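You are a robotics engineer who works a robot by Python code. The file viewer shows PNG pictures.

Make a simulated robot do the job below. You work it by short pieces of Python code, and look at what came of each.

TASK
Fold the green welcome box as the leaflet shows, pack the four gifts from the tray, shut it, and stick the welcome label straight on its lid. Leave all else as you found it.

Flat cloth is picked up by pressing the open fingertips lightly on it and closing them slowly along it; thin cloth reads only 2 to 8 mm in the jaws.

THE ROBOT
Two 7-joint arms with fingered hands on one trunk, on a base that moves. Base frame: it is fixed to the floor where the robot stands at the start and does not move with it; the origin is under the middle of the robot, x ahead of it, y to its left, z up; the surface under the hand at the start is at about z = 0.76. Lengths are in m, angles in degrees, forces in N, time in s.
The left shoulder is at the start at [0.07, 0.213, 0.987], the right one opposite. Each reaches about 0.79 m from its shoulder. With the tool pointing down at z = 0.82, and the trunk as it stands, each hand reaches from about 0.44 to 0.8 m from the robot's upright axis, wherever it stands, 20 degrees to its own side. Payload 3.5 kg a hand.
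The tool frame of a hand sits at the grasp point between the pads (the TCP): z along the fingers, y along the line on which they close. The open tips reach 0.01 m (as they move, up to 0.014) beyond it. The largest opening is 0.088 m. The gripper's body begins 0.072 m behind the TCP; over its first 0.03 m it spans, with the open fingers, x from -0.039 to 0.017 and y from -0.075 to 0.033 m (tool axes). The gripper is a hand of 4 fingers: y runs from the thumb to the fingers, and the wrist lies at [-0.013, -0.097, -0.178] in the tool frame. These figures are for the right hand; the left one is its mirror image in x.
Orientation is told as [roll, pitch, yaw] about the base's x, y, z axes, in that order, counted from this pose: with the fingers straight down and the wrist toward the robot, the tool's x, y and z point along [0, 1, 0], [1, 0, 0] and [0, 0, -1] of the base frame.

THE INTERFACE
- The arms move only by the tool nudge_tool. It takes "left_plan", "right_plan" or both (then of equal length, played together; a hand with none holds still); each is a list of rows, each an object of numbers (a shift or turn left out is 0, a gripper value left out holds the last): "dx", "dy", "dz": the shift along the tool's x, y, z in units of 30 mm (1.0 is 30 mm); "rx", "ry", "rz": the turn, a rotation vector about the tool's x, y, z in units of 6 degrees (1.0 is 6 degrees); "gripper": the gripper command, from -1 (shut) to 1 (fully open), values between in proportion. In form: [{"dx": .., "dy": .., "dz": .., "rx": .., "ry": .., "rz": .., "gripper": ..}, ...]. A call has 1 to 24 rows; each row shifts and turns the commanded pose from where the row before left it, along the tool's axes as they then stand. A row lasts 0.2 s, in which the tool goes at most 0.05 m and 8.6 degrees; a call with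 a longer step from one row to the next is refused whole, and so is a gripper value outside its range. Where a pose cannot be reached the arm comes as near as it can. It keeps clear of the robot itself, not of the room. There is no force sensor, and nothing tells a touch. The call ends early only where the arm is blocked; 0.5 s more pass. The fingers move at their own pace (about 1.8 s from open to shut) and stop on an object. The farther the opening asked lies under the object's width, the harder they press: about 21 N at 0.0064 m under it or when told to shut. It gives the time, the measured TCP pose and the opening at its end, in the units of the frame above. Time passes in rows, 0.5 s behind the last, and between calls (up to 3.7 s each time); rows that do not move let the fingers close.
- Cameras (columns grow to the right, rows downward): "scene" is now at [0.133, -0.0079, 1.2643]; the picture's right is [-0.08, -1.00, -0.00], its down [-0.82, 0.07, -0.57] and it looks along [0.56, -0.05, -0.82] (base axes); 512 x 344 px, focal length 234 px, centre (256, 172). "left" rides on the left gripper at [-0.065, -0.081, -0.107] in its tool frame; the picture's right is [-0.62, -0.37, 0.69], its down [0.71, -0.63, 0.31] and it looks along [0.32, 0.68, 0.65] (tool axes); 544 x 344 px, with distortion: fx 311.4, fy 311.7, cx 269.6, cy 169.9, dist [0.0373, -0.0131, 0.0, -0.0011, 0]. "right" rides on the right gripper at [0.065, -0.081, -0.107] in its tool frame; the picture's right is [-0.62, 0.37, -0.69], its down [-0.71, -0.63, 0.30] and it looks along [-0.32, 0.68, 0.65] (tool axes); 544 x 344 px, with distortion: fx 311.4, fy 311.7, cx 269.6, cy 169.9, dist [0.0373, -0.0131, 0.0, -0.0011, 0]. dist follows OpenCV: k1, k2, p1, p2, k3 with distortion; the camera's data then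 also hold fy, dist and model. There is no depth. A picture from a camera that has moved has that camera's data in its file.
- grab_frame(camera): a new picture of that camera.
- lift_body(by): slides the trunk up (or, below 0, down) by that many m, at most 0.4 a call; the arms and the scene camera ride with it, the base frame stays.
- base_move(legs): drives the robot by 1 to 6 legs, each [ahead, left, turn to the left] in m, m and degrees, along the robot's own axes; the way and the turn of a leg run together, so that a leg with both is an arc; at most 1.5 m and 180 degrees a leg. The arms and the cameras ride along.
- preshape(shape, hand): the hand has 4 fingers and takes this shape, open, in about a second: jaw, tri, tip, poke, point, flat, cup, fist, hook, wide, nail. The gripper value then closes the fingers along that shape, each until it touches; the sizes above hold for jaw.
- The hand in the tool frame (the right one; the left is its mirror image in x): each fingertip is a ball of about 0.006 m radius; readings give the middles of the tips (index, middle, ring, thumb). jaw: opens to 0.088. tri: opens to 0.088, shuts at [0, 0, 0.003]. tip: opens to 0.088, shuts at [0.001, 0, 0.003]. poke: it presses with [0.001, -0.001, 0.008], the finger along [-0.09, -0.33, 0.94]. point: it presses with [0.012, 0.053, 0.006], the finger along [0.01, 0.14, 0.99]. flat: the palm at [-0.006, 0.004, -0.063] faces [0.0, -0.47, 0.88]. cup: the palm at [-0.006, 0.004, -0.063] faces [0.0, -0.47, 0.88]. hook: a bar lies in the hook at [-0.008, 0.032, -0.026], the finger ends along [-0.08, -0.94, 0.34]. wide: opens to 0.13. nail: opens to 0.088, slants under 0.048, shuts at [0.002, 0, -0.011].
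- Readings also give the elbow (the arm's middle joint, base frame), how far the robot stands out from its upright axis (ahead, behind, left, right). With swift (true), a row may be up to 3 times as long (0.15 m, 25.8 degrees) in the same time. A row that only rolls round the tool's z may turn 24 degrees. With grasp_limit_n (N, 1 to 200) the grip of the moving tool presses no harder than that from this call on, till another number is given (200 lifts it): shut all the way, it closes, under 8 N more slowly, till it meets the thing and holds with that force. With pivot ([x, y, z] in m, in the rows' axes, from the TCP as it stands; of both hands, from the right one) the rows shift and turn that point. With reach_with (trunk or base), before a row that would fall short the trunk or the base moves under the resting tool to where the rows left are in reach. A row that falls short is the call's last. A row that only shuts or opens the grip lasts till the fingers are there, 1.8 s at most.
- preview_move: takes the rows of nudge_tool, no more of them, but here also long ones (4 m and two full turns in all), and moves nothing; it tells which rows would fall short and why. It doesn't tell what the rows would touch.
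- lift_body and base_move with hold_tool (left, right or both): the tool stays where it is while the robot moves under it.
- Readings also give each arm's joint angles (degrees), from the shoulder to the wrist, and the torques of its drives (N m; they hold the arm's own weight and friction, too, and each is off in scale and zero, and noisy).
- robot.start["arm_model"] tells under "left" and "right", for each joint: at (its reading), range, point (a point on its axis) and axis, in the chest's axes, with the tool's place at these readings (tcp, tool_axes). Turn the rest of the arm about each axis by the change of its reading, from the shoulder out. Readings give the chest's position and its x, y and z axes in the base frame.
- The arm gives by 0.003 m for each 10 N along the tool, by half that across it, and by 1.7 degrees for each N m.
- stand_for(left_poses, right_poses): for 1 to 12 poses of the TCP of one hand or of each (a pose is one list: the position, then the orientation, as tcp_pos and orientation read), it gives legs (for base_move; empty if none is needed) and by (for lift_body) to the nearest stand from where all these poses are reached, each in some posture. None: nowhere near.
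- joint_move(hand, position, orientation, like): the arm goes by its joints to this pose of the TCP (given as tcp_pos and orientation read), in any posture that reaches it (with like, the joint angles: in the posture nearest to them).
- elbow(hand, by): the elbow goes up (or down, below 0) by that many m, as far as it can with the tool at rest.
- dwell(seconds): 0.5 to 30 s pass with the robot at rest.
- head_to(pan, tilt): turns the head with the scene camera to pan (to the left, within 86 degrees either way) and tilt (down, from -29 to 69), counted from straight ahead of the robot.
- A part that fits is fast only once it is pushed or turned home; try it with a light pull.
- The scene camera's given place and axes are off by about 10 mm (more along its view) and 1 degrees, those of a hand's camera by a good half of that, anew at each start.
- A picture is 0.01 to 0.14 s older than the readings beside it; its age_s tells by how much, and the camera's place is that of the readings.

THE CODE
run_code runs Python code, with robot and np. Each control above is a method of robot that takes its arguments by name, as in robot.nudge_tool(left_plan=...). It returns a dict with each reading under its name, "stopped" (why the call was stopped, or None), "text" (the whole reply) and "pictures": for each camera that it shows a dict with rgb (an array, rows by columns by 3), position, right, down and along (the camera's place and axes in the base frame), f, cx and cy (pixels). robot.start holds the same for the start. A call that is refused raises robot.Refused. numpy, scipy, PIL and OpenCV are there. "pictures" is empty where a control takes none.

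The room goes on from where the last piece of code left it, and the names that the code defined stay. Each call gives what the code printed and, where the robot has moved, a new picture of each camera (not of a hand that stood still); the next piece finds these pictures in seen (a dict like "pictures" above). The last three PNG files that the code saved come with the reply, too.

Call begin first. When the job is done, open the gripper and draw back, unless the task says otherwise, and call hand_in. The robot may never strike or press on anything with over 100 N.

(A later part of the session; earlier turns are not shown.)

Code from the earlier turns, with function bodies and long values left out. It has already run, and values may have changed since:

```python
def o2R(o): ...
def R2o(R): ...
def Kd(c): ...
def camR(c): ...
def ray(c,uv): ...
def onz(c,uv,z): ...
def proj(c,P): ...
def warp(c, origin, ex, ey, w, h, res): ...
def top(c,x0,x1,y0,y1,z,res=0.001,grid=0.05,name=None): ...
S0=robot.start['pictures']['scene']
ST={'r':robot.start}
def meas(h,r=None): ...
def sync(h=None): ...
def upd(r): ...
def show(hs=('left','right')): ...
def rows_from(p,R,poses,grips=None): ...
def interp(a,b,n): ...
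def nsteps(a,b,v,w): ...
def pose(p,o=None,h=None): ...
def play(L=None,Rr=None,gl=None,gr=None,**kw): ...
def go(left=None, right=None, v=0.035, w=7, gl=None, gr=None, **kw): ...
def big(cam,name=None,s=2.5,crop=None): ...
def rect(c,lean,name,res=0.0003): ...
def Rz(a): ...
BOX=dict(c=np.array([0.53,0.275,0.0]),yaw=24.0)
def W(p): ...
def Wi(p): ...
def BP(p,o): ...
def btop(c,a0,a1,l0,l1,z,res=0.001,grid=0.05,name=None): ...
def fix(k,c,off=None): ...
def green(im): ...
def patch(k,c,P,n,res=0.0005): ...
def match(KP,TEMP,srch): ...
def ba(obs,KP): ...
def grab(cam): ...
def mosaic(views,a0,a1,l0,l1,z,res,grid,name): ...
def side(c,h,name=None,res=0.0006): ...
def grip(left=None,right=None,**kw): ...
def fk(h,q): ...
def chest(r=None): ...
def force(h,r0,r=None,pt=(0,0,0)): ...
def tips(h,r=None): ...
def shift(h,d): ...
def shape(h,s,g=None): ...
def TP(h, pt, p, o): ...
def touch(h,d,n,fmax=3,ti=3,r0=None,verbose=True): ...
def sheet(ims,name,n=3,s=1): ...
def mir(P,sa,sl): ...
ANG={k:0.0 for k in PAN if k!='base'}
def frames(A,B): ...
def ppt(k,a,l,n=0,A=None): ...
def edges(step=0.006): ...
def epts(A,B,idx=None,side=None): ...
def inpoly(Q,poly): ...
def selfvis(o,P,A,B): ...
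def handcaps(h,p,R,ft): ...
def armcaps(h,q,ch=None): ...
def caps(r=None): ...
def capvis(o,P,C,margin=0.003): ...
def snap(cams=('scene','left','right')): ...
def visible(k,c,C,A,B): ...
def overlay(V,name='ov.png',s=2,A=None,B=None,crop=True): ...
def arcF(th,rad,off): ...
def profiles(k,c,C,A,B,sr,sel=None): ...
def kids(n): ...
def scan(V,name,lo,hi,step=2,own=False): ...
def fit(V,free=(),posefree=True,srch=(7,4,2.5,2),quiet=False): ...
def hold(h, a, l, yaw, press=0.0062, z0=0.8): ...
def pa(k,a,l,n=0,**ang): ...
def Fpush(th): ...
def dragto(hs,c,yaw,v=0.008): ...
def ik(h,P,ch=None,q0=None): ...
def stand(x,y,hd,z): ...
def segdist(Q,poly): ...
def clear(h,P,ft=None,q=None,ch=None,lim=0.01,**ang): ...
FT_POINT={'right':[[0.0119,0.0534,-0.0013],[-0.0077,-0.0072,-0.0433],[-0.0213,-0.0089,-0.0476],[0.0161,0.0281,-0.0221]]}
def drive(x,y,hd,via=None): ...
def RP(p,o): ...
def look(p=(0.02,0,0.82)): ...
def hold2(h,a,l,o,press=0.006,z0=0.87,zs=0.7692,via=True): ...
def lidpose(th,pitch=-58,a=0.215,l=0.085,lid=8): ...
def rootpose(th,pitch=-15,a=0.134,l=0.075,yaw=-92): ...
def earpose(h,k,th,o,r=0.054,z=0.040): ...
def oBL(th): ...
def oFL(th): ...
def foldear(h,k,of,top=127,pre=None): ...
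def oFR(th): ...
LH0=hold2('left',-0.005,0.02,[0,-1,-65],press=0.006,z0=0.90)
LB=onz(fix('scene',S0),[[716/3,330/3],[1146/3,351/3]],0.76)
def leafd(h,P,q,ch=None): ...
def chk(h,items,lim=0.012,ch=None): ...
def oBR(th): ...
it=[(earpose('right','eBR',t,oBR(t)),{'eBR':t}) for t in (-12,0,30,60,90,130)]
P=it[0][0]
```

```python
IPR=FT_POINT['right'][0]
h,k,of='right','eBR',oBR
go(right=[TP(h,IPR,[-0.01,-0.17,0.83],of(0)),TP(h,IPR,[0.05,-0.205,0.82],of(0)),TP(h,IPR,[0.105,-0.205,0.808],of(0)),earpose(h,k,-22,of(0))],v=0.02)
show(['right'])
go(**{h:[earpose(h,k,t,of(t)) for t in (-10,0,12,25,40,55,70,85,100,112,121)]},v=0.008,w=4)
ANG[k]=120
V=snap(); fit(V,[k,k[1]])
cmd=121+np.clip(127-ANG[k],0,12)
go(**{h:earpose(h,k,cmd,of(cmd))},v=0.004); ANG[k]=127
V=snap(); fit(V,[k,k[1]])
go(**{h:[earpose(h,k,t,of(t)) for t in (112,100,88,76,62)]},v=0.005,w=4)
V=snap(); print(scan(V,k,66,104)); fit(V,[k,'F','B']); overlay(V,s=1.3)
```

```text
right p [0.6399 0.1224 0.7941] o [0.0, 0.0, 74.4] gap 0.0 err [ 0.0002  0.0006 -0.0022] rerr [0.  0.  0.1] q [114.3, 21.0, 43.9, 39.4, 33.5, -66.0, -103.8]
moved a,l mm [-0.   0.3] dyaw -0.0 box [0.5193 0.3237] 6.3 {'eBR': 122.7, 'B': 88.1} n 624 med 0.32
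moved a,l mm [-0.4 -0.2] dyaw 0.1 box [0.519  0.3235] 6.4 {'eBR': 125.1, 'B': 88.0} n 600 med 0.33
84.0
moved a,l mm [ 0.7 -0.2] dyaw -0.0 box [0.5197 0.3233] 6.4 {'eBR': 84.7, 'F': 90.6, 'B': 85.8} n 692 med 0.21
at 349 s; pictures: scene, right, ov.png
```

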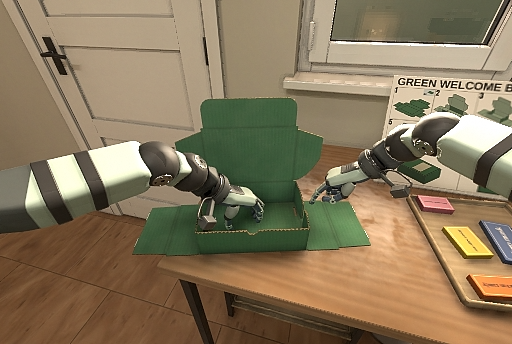

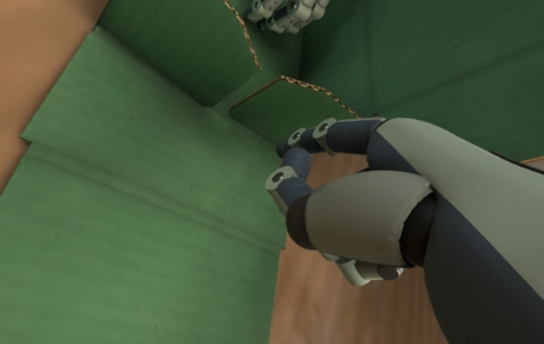

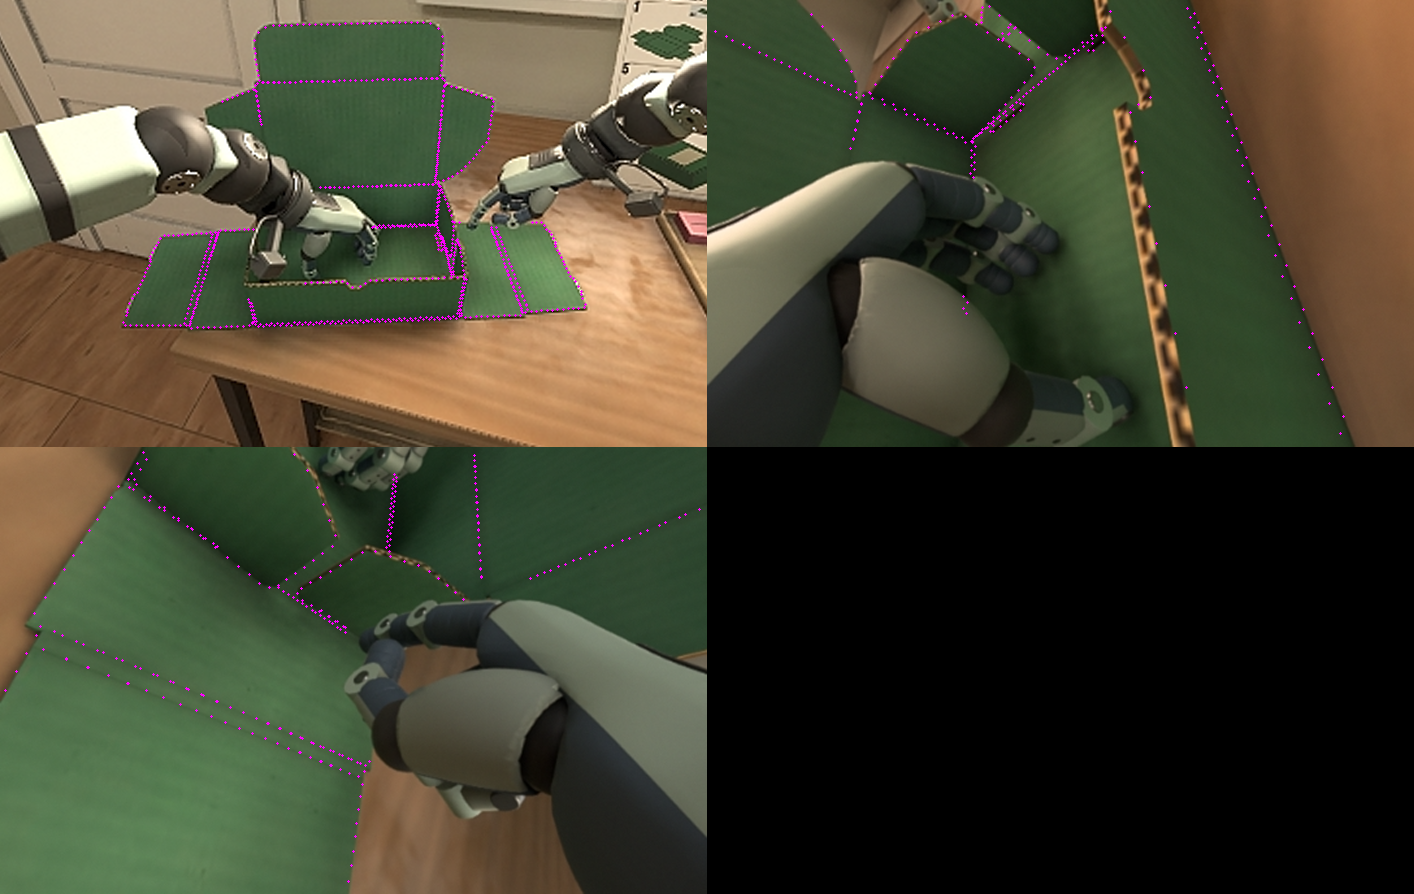

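```python
o=[0,0,88]
wp=[TP('right',IPR,[0.0,-0.16,0.87],[0,0,75]),TP('right',IPR,[-0.052,-0.065,0.87],o),TP('right',IPR,[-0.052,-0.065,0.818],o),TP('right',IPR,pa('F',-0.131,-0.065,0.0078,F=81),o)]
chk('right',[(P,{}) for P in wp[:3]]+[(wp[3],{'F':81})])
go(right=wp[:2]); go(right=wp[2],v=0.015); go(right=wp[3],v=0.004); go(right=wp[2],v=0.004); go(right=wp[1],v=0.02)
go(right=BP([-0.05,-0.2,0.92],[0,0,55]))
V=snap(); fit(V,['F','B','eFR','eBR']); overlay(V,s=1.0)
```

```text
{} [ 135.   36.   47.   71.   45.  -61. -108.] 0.0 {} leaf 127
{} [ 134.   32.   56.   82.   43.  -57. -104.] 0.0 {} leaf 189
{} [ 129.   35.   56.   87.   39.  -50. -105.] 0.0 {'F': ('t2', 12), 'eFR': ('t2', 11)} leaf 189
{'F': 81} [ 131.   39.   57.   94.   40.  -47. -102.] 0.0 {'F': ('i2', -1), 'eFR': ('t2', 10)} leaf 207
moved a,l mm [-0.1  0.6] dyaw -0.0 box [0.5195 0.3239] 6.4 {'F': 84.2, 'B': 85.9, 'eFR': 83.4, 'eBR': 85.3} n 821 med 0.20
at 358 s; pictures: scene, right, ov.png
```

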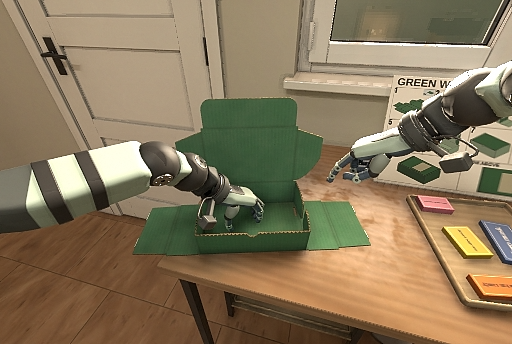

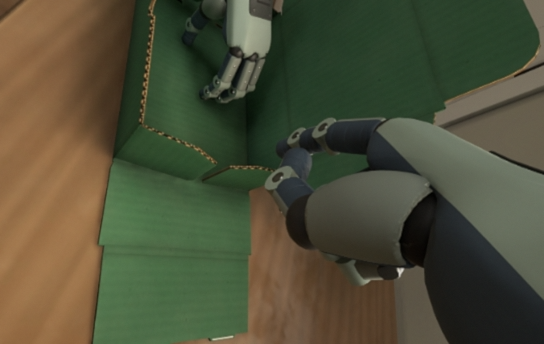

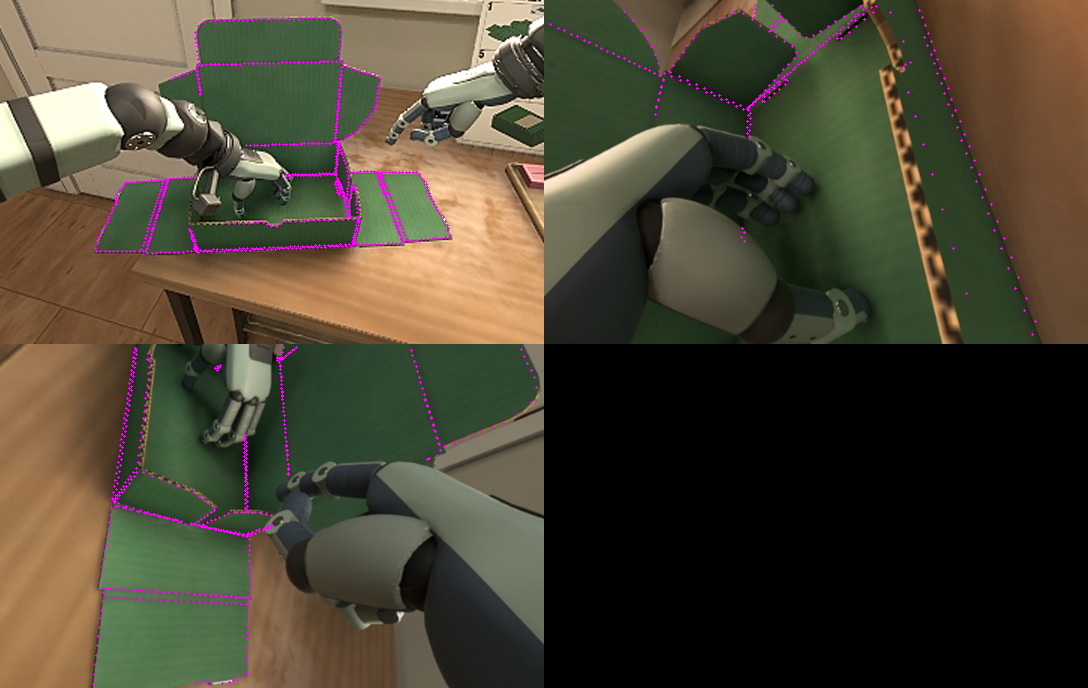

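```python
shape('right','nail',-0.1); thR=np.array(ST['r']['right_fingertips'][3]); print(thR)
oS=[0,-12,82]
chk('right',[(TP('right',thR,[-0.005,-0.275,z],oS),{}) for z in (0.85,0.767)],lim=0.02)
go(right=TP('right',thR,[-0.005,-0.278,0.83],oS)); go(right=TP('right',thR,[-0.005,-0.276,0.775],oS),v=0.012)
R0_=ST['r']
for z in (0.768,0.7665,0.765,0.7635):
    go(right=TP('right',thR,[-0.005,-0.274,z],oS),v=0.004); print(z,tips('right')[3],force('right',R0_).round(1))
    if tips('right')[3][2]<0.7672: break
ZC=z
V=snap(); fit(V,['SR']); overlay(V[2:],s=1.5)
```

```text
[ 0.0005 -0.0267 -0.0125]
{} [ 128.   44.   47.   67.   36.  -69. -115.] 0.0 {} leaf 99
{} [ 119.   47.   49.   72.   30.  -61. -118.] 0.0 {'IR': ('i2', 7), 'table': ('t2', 0)} leaf 99
0.768 [-0.0048 -0.2718  0.7676] [-0.2 -2.   3.9]
0.7665 [-0.0049 -0.2722  0.7674] [ 0.7 -0.3  3.1]
0.765 [-0.0067 -0.2725  0.7672] [ 0.3 -1.5  6.8]
moved a,l mm [-0.7  0.2] dyaw -0.1 box [0.5188 0.324 ] 6.3 {'SR': 0.6} n 715 med 0.36
at 367 s; pictures: scene, right, ov.png
```

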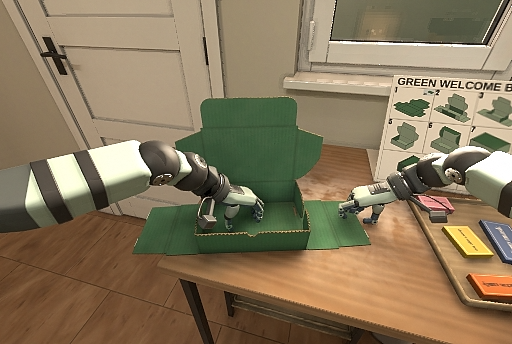

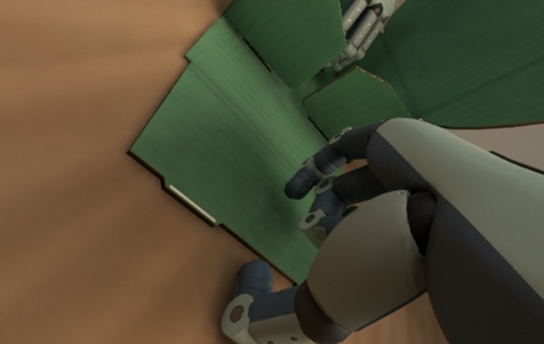

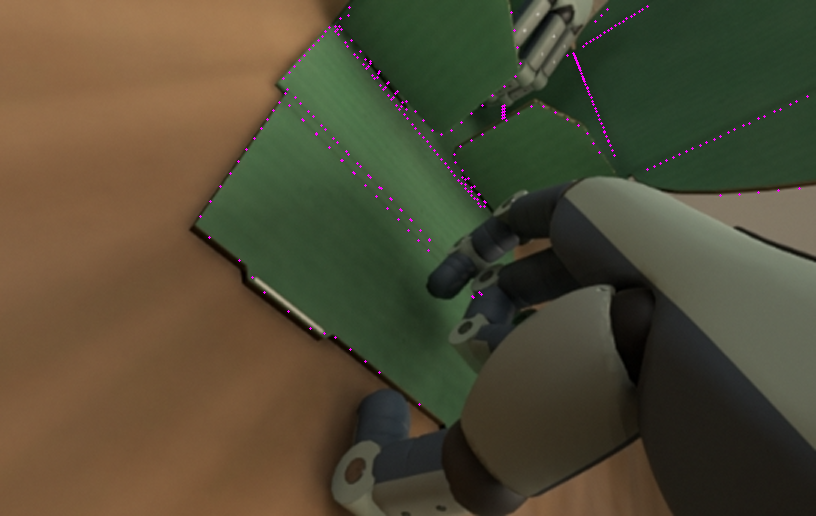

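```python
ANG['SR']=0
ims=[]
for l,z in [(-0.2605,0.7662),(-0.2595,0.769),(-0.259,0.773),(-0.258,0.779),(-0.2565,0.786)]:
    go(right=TP('right',thR,[-0.005,l,z],oS),v=0.002); print(tips('right')[3],force('right',R0_).round(1),ST['r']['right_fingertips'][3])
    ims.append(grab('right')['rgb'])
V=snap(); print(scan(V,'SR',0,14)); fit(V,['SR','IR']); sheet(ims,'a.png',3)
```

```text
[-0.0062 -0.2632  0.7654] [ 0.2 -7.8  7.7] [0.0017, -0.0282, -0.0105]
[-0.0065 -0.2622  0.7662] [ 1.1 -5.9  2.9] [0.0017, -0.0282, -0.0105]
[-0.0089 -0.2588  0.7701] [-0.4 -5.7  0.6] [0.0036, -0.0259, -0.012]
[-0.0074 -0.2558  0.7765] [-1.6 -4.   1.1] [0.0022, -0.0254, -0.0124]
[-0.0058 -0.2578  0.7844] [ 0.3 -4.   1.1] [0.0017, -0.0274, -0.0123]
6.0
moved a,l mm [0.2 4.2] dyaw -0.3 box [0.5185 0.3282] 6.0 {'SR': 2.2, 'IR': 8.1} n 708 med 0.40
at 373 s; pictures: scene, right, left, a.png
```

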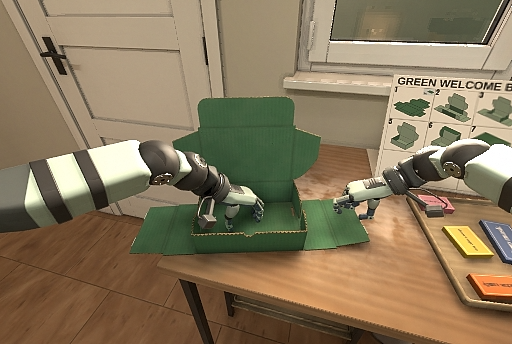

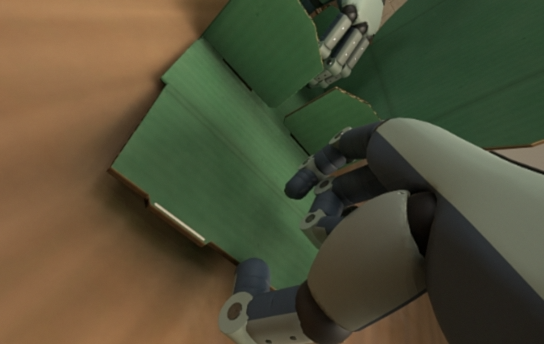

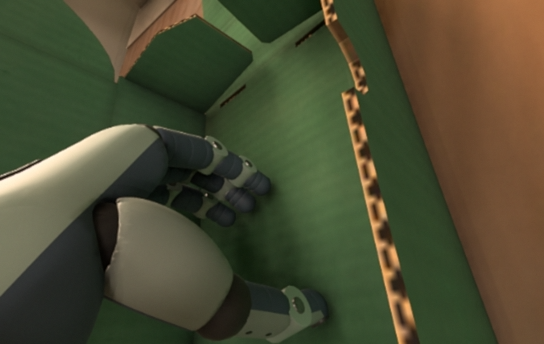

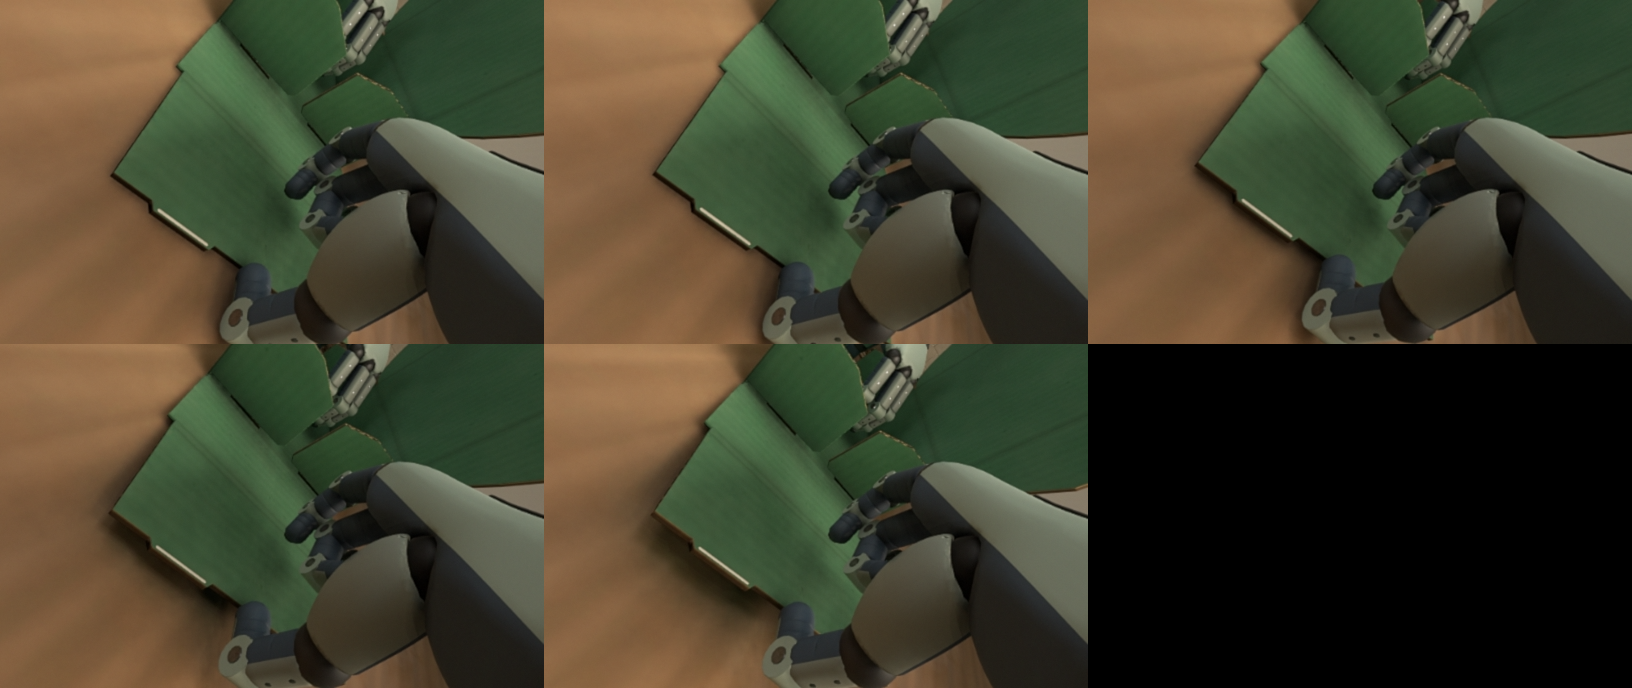

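```python
ims=[]; ANG.update(SR=2,TR=4,IR=4)
for l,z,g in [(-0.253,0.797,(5,8,8)),(-0.245,0.812,(8,14,14)),(-0.233,0.828,(12,20,20)),(-0.218,0.843,(18,26,22))]:
    go(right=TP('right',thR,[-0.005,l,z],oS),v=0.003); ANG.update(zip(['SR','TR','IR'],g))
    V=snap(); fit(V,['SR','TR','IR']); print(tips('right')[3],ppt('IR',0,-0.259),force('right',R0_).round(1))
    ims.append(V[2][1]['rgb'])
sheet(ims,'a.png',2); overlay(V,s=1.0)
```

```text
moved a,l mm [0.4 0.1] dyaw 0.2 box [0.5189 0.3284] 6.1 {'SR': -3.4, 'TR': 30.4, 'IR': -26.1} n 704 med 0.26
[-0.0058 -0.2516  0.7944] [-0.     -0.2581  0.7616] [-0.2 -0.3 -0.3]
moved a,l mm [-0.6  0.6] dyaw -0.3 box [0.5182 0.3289] 5.8 {'SR': 0.3, 'TR': -43.1, 'IR': 49.9} n 734 med 0.32
[-0.0035 -0.2438  0.8104] [-0.     -0.2567  0.7655] [-0.5 -0.4  0.2]
moved a,l mm [0.1 0.8] dyaw 0.3 box [0.5182 0.3297] 6.1 {'SR': -2.0, 'TR': -48.2, 'IR': 69.3} n 773 med 0.32
[-0.0052 -0.2327  0.827 ] [ 0.     -0.2528  0.7759] [-1.2 -1.1  0.6]
moved a,l mm [ 0.7 -0.1] dyaw 0.1 box [0.5189 0.3297] 6.2 {'SR': -3.3, 'TR': -18.3, 'IR': 68.9} n 813 med 0.31
[-0.0055 -0.2163  0.8419] [ 0.     -0.2368  0.8043] [-1.  -0.8  1.1]
at 380 s; pictures: scene, right, a.png, ov.png
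```

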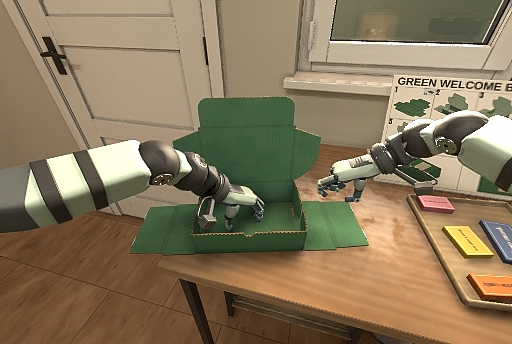

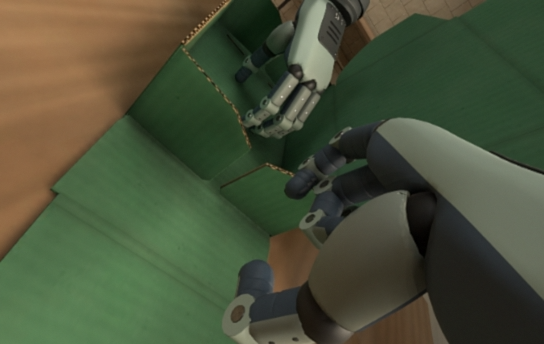

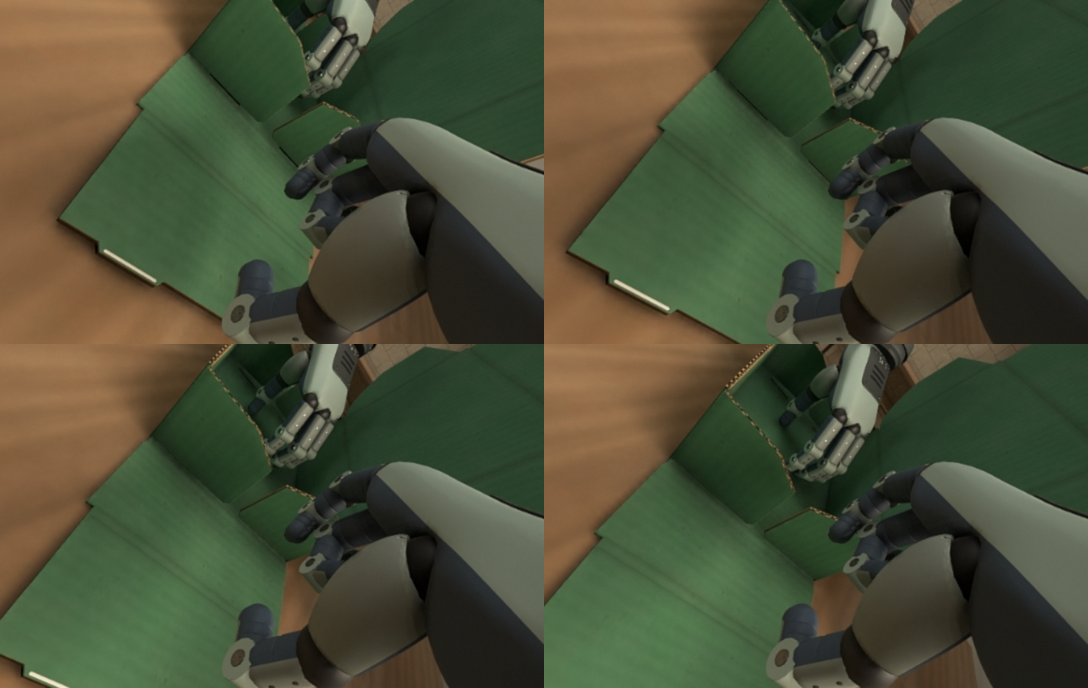

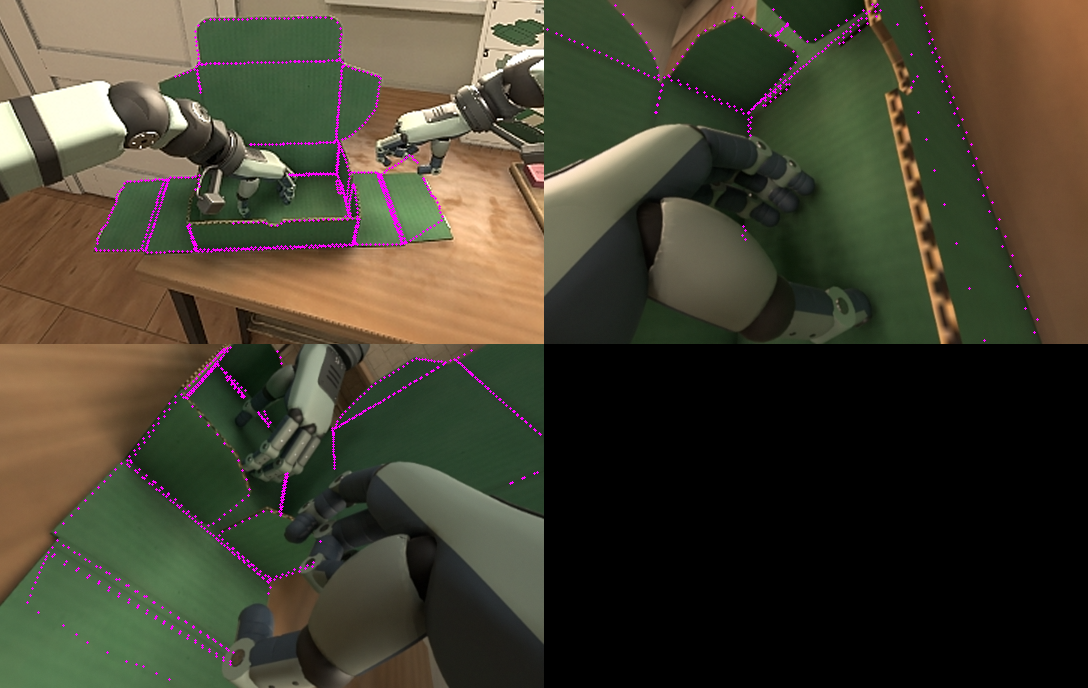

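```python
ANG.update(SR=0,TR=0,IR=0)
go(right=[TP('right',thR,[-0.005,-0.278,0.82],oS),TP('right',thR,[-0.005,-0.276,0.777],oS)],v=0.015)
V=snap(); fit(V,['IR']); print(ppt('IR',0,-0.259))
go(right=TP('right',thR,[-0.005,-0.272,0.7662],oS),v=0.004)
ims=[]
for l,z in [(-0.2615,0.7662),(-0.2605,0.769),(-0.2595,0.773),(-0.2585,0.778),(-0.2575,0.782),(-0.262,0.779),(-0.268,0.776),(-0.274,0.772)]:
    go(right=TP('right',thR,[-0.005,l,z],oS),v=0.002); print(tips('right')[3],force('right',R0_).round(1))
    ims.append(grab('right')['rgb'][100:344,60:360])
V=snap(); print(scan(V,'SR',0,10,1)); fit(V,['SR','IR']); print(ppt('IR',0,-0.259)); sheet(ims,'a.png',4,1.3)
```

```text
moved a,l mm [-0.4  0.1] dyaw -0.3 box [0.5185 0.3298] 5.9 {'IR': 2.9} n 695 med 0.41
[ 0.     -0.2589  0.7649]
[-0.0061 -0.2635  0.7678] [-1.  -5.4  5.7]
[-0.0042 -0.262   0.7658] [-0.7 -5.6  1.6]
[-0.0036 -0.2604  0.7712] [-0.1 -5.3  0.4]
[-0.0071 -0.2586  0.7761] [-0.6 -3.7  1. ]
[-0.006  -0.2581  0.7805] [-0.5 -2.8  0.3]
[-0.005  -0.26    0.7772] [-0.1 -0.3  0.4]
[-0.0043 -0.2671  0.7739] [-0.5 -1.2  1. ]
[-0.0046 -0.2733  0.7697] [-0.1 -0.1  0.1]
1.0
moved a,l mm [-0.1  3.8] dyaw -0.0 box [0.518  0.3335] 5.9 {'SR': -2.5, 'IR': 7.0} n 729 med 0.37
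[ 0.     -0.2587  0.7633]
at 392 s; pictures: scene, right, left, a.png
```

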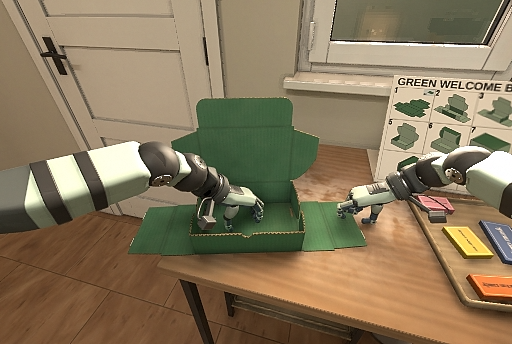

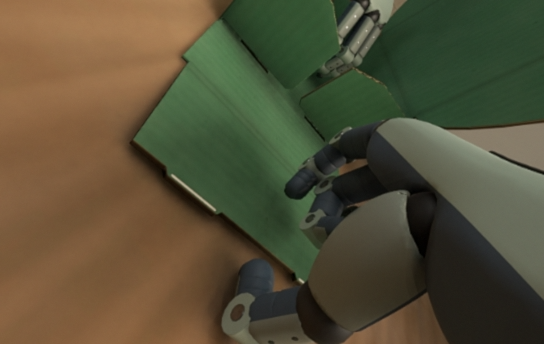

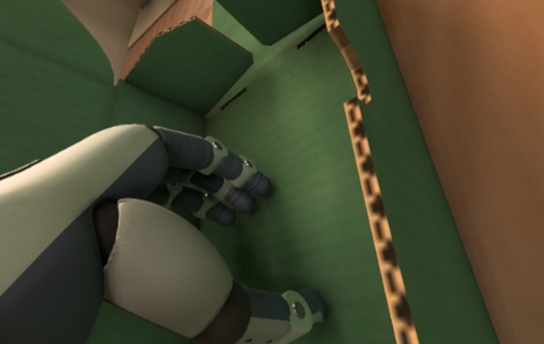

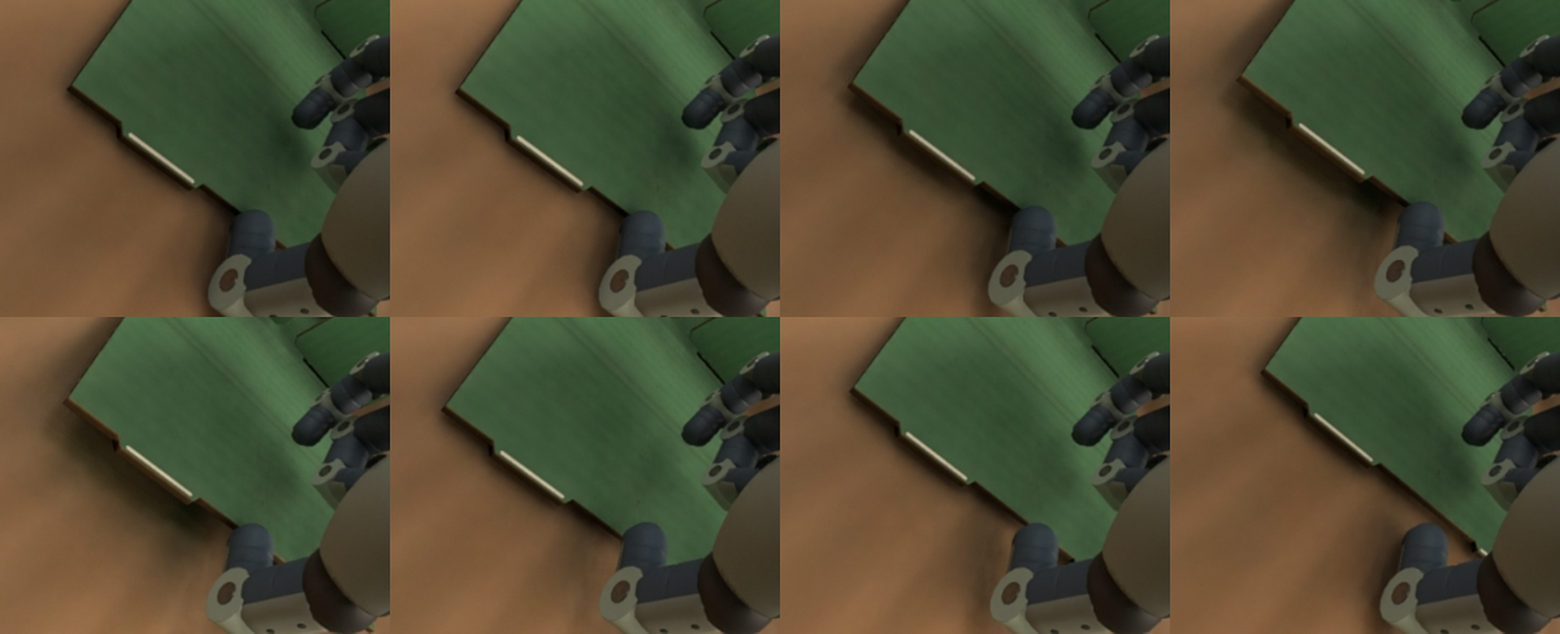

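```python
go(left=shift('left',[0,0,-0.003])); print(force('left',LH0))
ANG.update(SR=0,TR=1,IR=2)
ims=[]
for l,z,p in [(-0.272,0.7662,-12),(-0.2625,0.7662,-12),(-0.2615,0.7685,-15),(-0.2605,0.772,-19),(-0.2595,0.776,-24),(-0.258,0.781,-29),(-0.256,0.786,-33),(-0.2535,0.791,-37)]:
    go(right=TP('right',thR,[-0.005,l,z],[0,p,82]),v=0.002,w=2); print(tips('right')[3],force('right',R0_).round(1))
    ims.append(grab('right')['rgb'][100:344,60:360])
ANG.update(SR=5,TR=6,IR=6)
V=snap(); fit(V,['SR','IR']); print(ppt('IR',0,-0.259)); sheet(ims,'a.png',4,1.3)
```

```text
[-0.4485  2.6322 11.9288]
[-0.006  -0.2713  0.7667] [ 0.3 -2.4  5.5]
[-0.0046 -0.2635  0.7671] [-0.2 -3.5  5.9]
[-0.005  -0.2623  0.7679] [-0.8 -4.1  1.9]
[-0.0044 -0.2631  0.7684] [-0.5 -6.2  0.7]
[-0.0069 -0.2624  0.7732] [ 0.2 -7.8  0.7]
[-0.0062 -0.2621  0.7793] [-0.7 -7.8  0.2]
[-0.0067 -0.2589  0.7829] [-1.5 -8.4  1. ]
[-0.0062 -0.2559  0.7919] [-1.1 -9.8  1.2]
moved a,l mm [0.5 0.6] dyaw 0.2 box [0.5185 0.3341] 6.1 {'SR': -2.5, 'IR': 20.8} n 871 med 0.31
[ 0.     -0.253   0.7864]
at 403 s; pictures: scene, right, a.png
```

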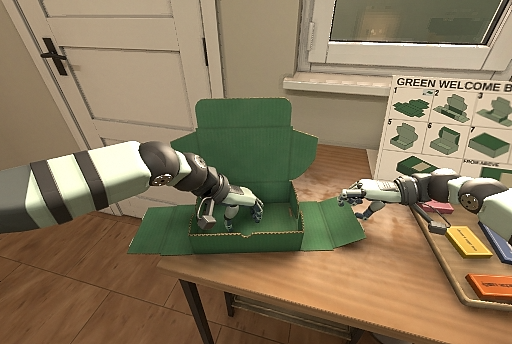

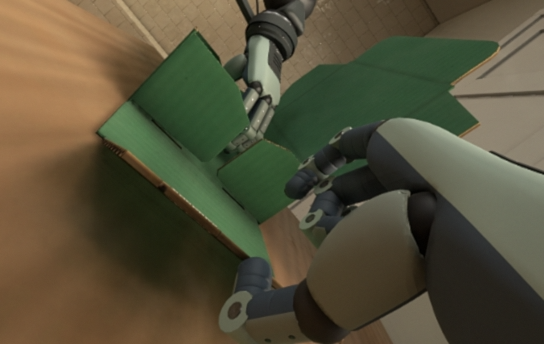

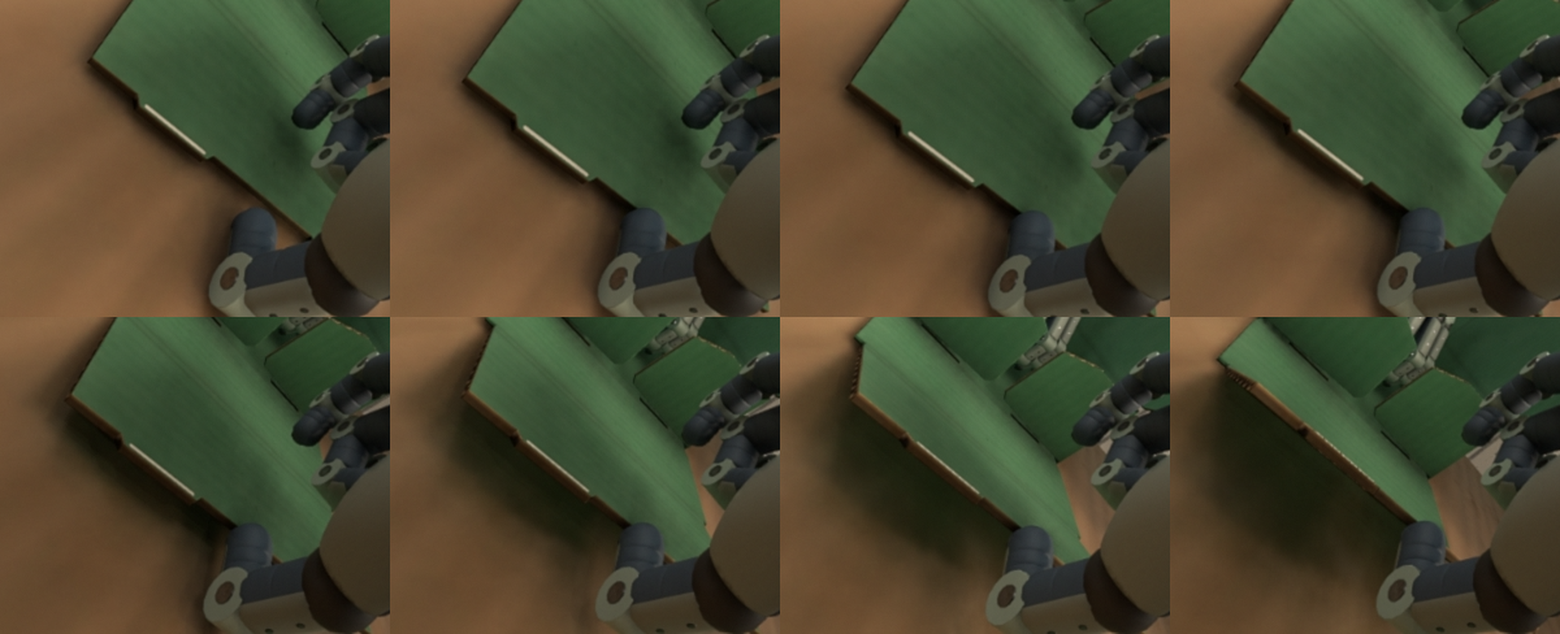

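```python
ims=[]
def tipR(phi,S=1.0): return pa('IR',-0.005,-0.259,0,SR=S,TR=phi*0.55,IR=phi*0.45)
for phi in (35,48,62,76,88):
    e=tipR(phi,0); go(right=TP('right',thR,e+[0,-0.003,0.002],[0,-37,82]),v=0.003,w=2); print(e,tips('right')[3],force('right',R0_).round(1))
    ims.append(grab('right')['rgb'][:,0:400])
ANG.update(SR=0,TR=48,IR=38)
V=snap(); fit(V,['SR','IR']); print(ppt('IR',0,-0.259)); sheet(ims,'a.png',3,1.2)
```

```text
[-0.005  -0.2465  0.8023] [-0.0062 -0.2506  0.802 ] [-2.5 -6.8  0.8]
[-0.005  -0.2361  0.8145] [-0.0038 -0.2359  0.8147] [-1.2 -3.2 -1. ]
[-0.005  -0.2222  0.8246] [-0.0039 -0.2262  0.8238] [-1.7 -3.7 -0.9]
[-0.005  -0.2063  0.8312] [-0.0084 -0.2086  0.8329] [-1.8 -3.4 -1.3]
[-0.005  -0.1919  0.8337] [-0.0042 -0.1962  0.8363] [-0.5 -5.3  1. ]
moved a,l mm [ 1.2 -0.4] dyaw -0.0 box [0.5197 0.3339] 6.0 {'SR': 32.4, 'IR': -2.2} n 792 med 0.27
[-0.     -0.1892  0.8709]
at 411 s; pictures: scene, right, a.png
```

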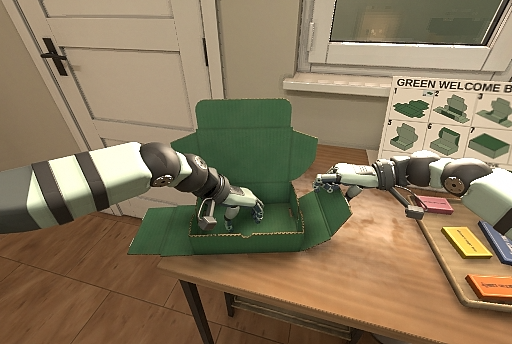

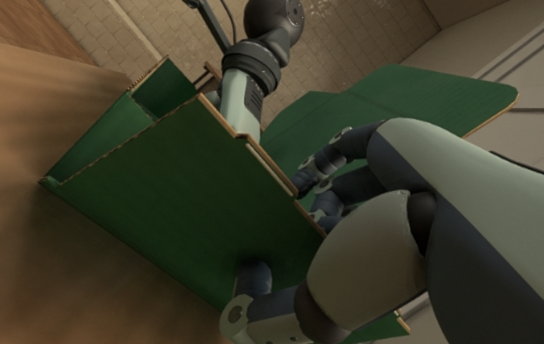

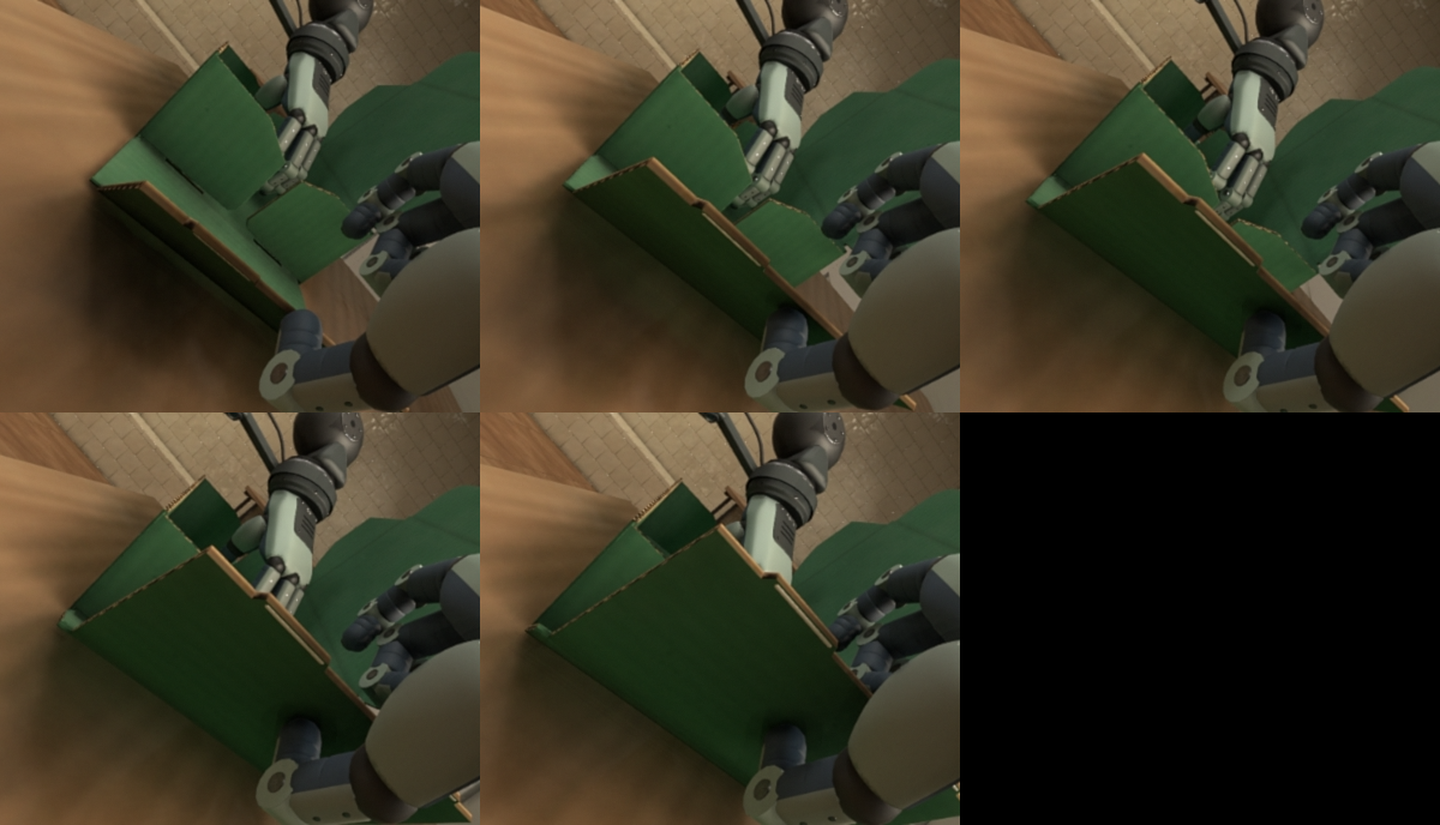

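```python
ANG.update(SR=31,TR=24,IR=23)
def sideR(S,b,p,r=0.230): return TP('right',thR,pa('IR',-0.005,-r,-0.0078,SR=S,TR=b/2,IR=b/2),[0,p,85])
seq=[(36,42,-35,0.226),(45,36,-30,0.229),(55,34,-24,0.231),(65,34,-16,0.232),(75,34,-8,0.232),(85,34,0,0.232)]
chk('right',[(sideR(S,b,p,r),dict(SR=S,TR=b/2,IR=b/2)) for S,b,p,r in seq])
go(right=[sideR(*s) for s in seq[:4]],v=0.006,w=3)
ANG.update(SR=62,TR=19,IR=19)
V=snap(); fit(V,['SR','IR']); fit(V,['SR','IR','F','B']); overlay(V,s=1.3)
```

```text
{'SR': 36, 'TR': 21.0, 'IR': 21.0} [ 104.   51.   79.   76.   24.  -60. -105.] 0.0 {'IR': ('m2', -5)} leaf 112
{'SR': 45, 'TR': 18.0, 'IR': 18.0} [ 109.   49.   76.   76.   28.  -59. -105.] 0.0 {'IR': ('m2', -3)} leaf 116
{'SR': 55, 'TR': 17.0, 'IR': 17.0} [ 114.   44.   73.   76.   33.  -57. -105.] 0.0 {'IR': ('m2', -1)} leaf 125
{'SR': 65, 'TR': 17.0, 'IR': 17.0} [ 120.   38.   69.   74.   38.  -56. -104.] 0.0 {'IR': ('t2', -1)} leaf 143
{'SR': 75, 'TR': 17.0, 'IR': 17.0} [ 124.   30.   65.   72.   41.  -55. -104.] 0.0 {'IR': ('t2', -1)} leaf 168
{'SR': 85, 'TR': 17.0, 'IR': 17.0} [ 126.   22.   61.   69.   45.  -56. -103.] 0.0 {'IR': ('t2', -1)} leaf 199
moved a,l mm [-1.1  0.7] dyaw 0.1 box [0.5186 0.3344] 6.1 {'SR': 68.9, 'IR': 0.8} n 716 med 0.35
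moved a,l mm [-1.3 -0. ] dyaw -0.3 box [0.5173 0.3343] 5.8 {'SR': 69.8, 'IR': -1.0, 'F': 85.3, 'B': 84.9} n 721 med 0.28
at 414 s; pictures: scene, right, ov.png
```

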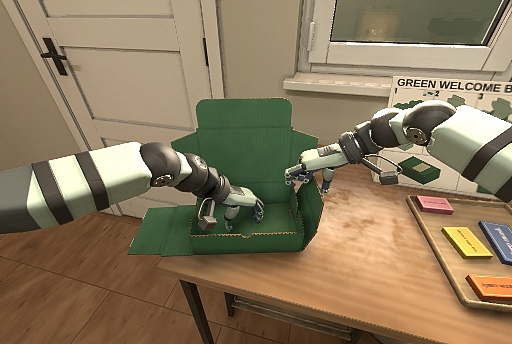

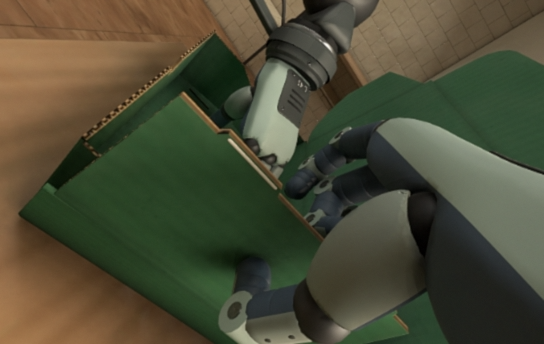

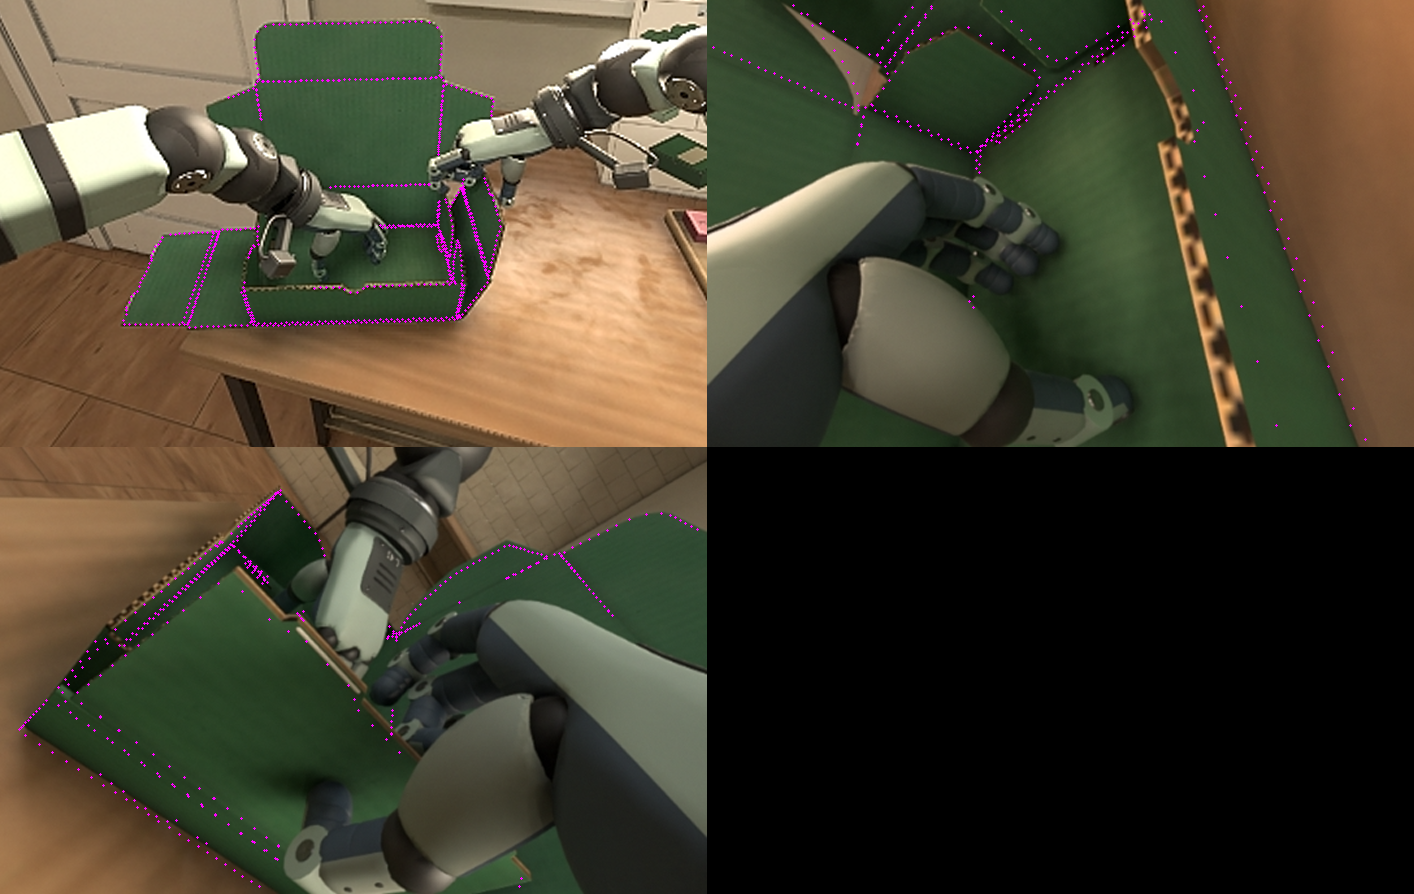

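```python
go(right=[sideR(*s) for s in [(75,26,-8,0.234),(84,24,-2,0.234)]],v=0.006,w=3)
ANG.update(SR=85,TR=10,IR=10); V=snap(); fit(V,['SR','IR','F','B'])
go(right=[sideR(*s) for s in [(75,16,-10,0.236),(62,10,-22,0.238),(50,6,-32,0.24),(40,4,-37,0.245)]],v=0.006,w=3)
go(right=TP('right',thR,[-0.005,-0.275,0.87],[0,-37,82]),v=0.01)
go(right=TP('right',thR,[-0.02,-0.28,0.92],[0,-20,75]),v=0.02)
go(left=shift('left',[0,0,0.012]),v=0.01); grip(left=-0.05)
ANG.update(SR=58,TR=2,IR=2)
V=snap(); print(scan(V,'SR',44,70)); fit(V,['SR','IR','F','B','eFR','eBR'])
LH0=hold2('left',-0.002,0.05,[0,-1,-55],press=0.008,via=False)
shape('right','point')
V=snap(); fit(V,['SR','IR','F','B']); overlay(V,s=1.3)
```

```text
moved a,l mm [ 0.3 -0.4] dyaw 0.0 box [0.5176 0.3339] 5.9 {'SR': 90.6, 'IR': -1.9, 'F': 85.2, 'B': 84.9} n 768 med 0.26
44.0
moved a,l mm [0.2 0.9] dyaw -0.0 box [0.5177 0.3348] 5.8 {'SR': 42.9, 'IR': 5.5, 'F': 86.4, 'B': 84.8, 'eFR': 82.9, 'eBR': 85.3} n 958 med 0.22
hold [-1.8  3.9 14.2] [[0.0097, 0.0254, 0.7705], [0.0223, 0.0338, 0.7704], [0.034, 0.0415, 0.773], [-0.0162, 0.0734, 0.7702]]
moved a,l mm [-0.3 -0.5] dyaw -0.1 box [0.5174 0.3343] 5.7 {'SR': 44.2, 'IR': 3.2, 'F': 86.3, 'B': 84.8} n 940 med 0.23
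at 429 s; pictures: scene, right, left, ov.png
```

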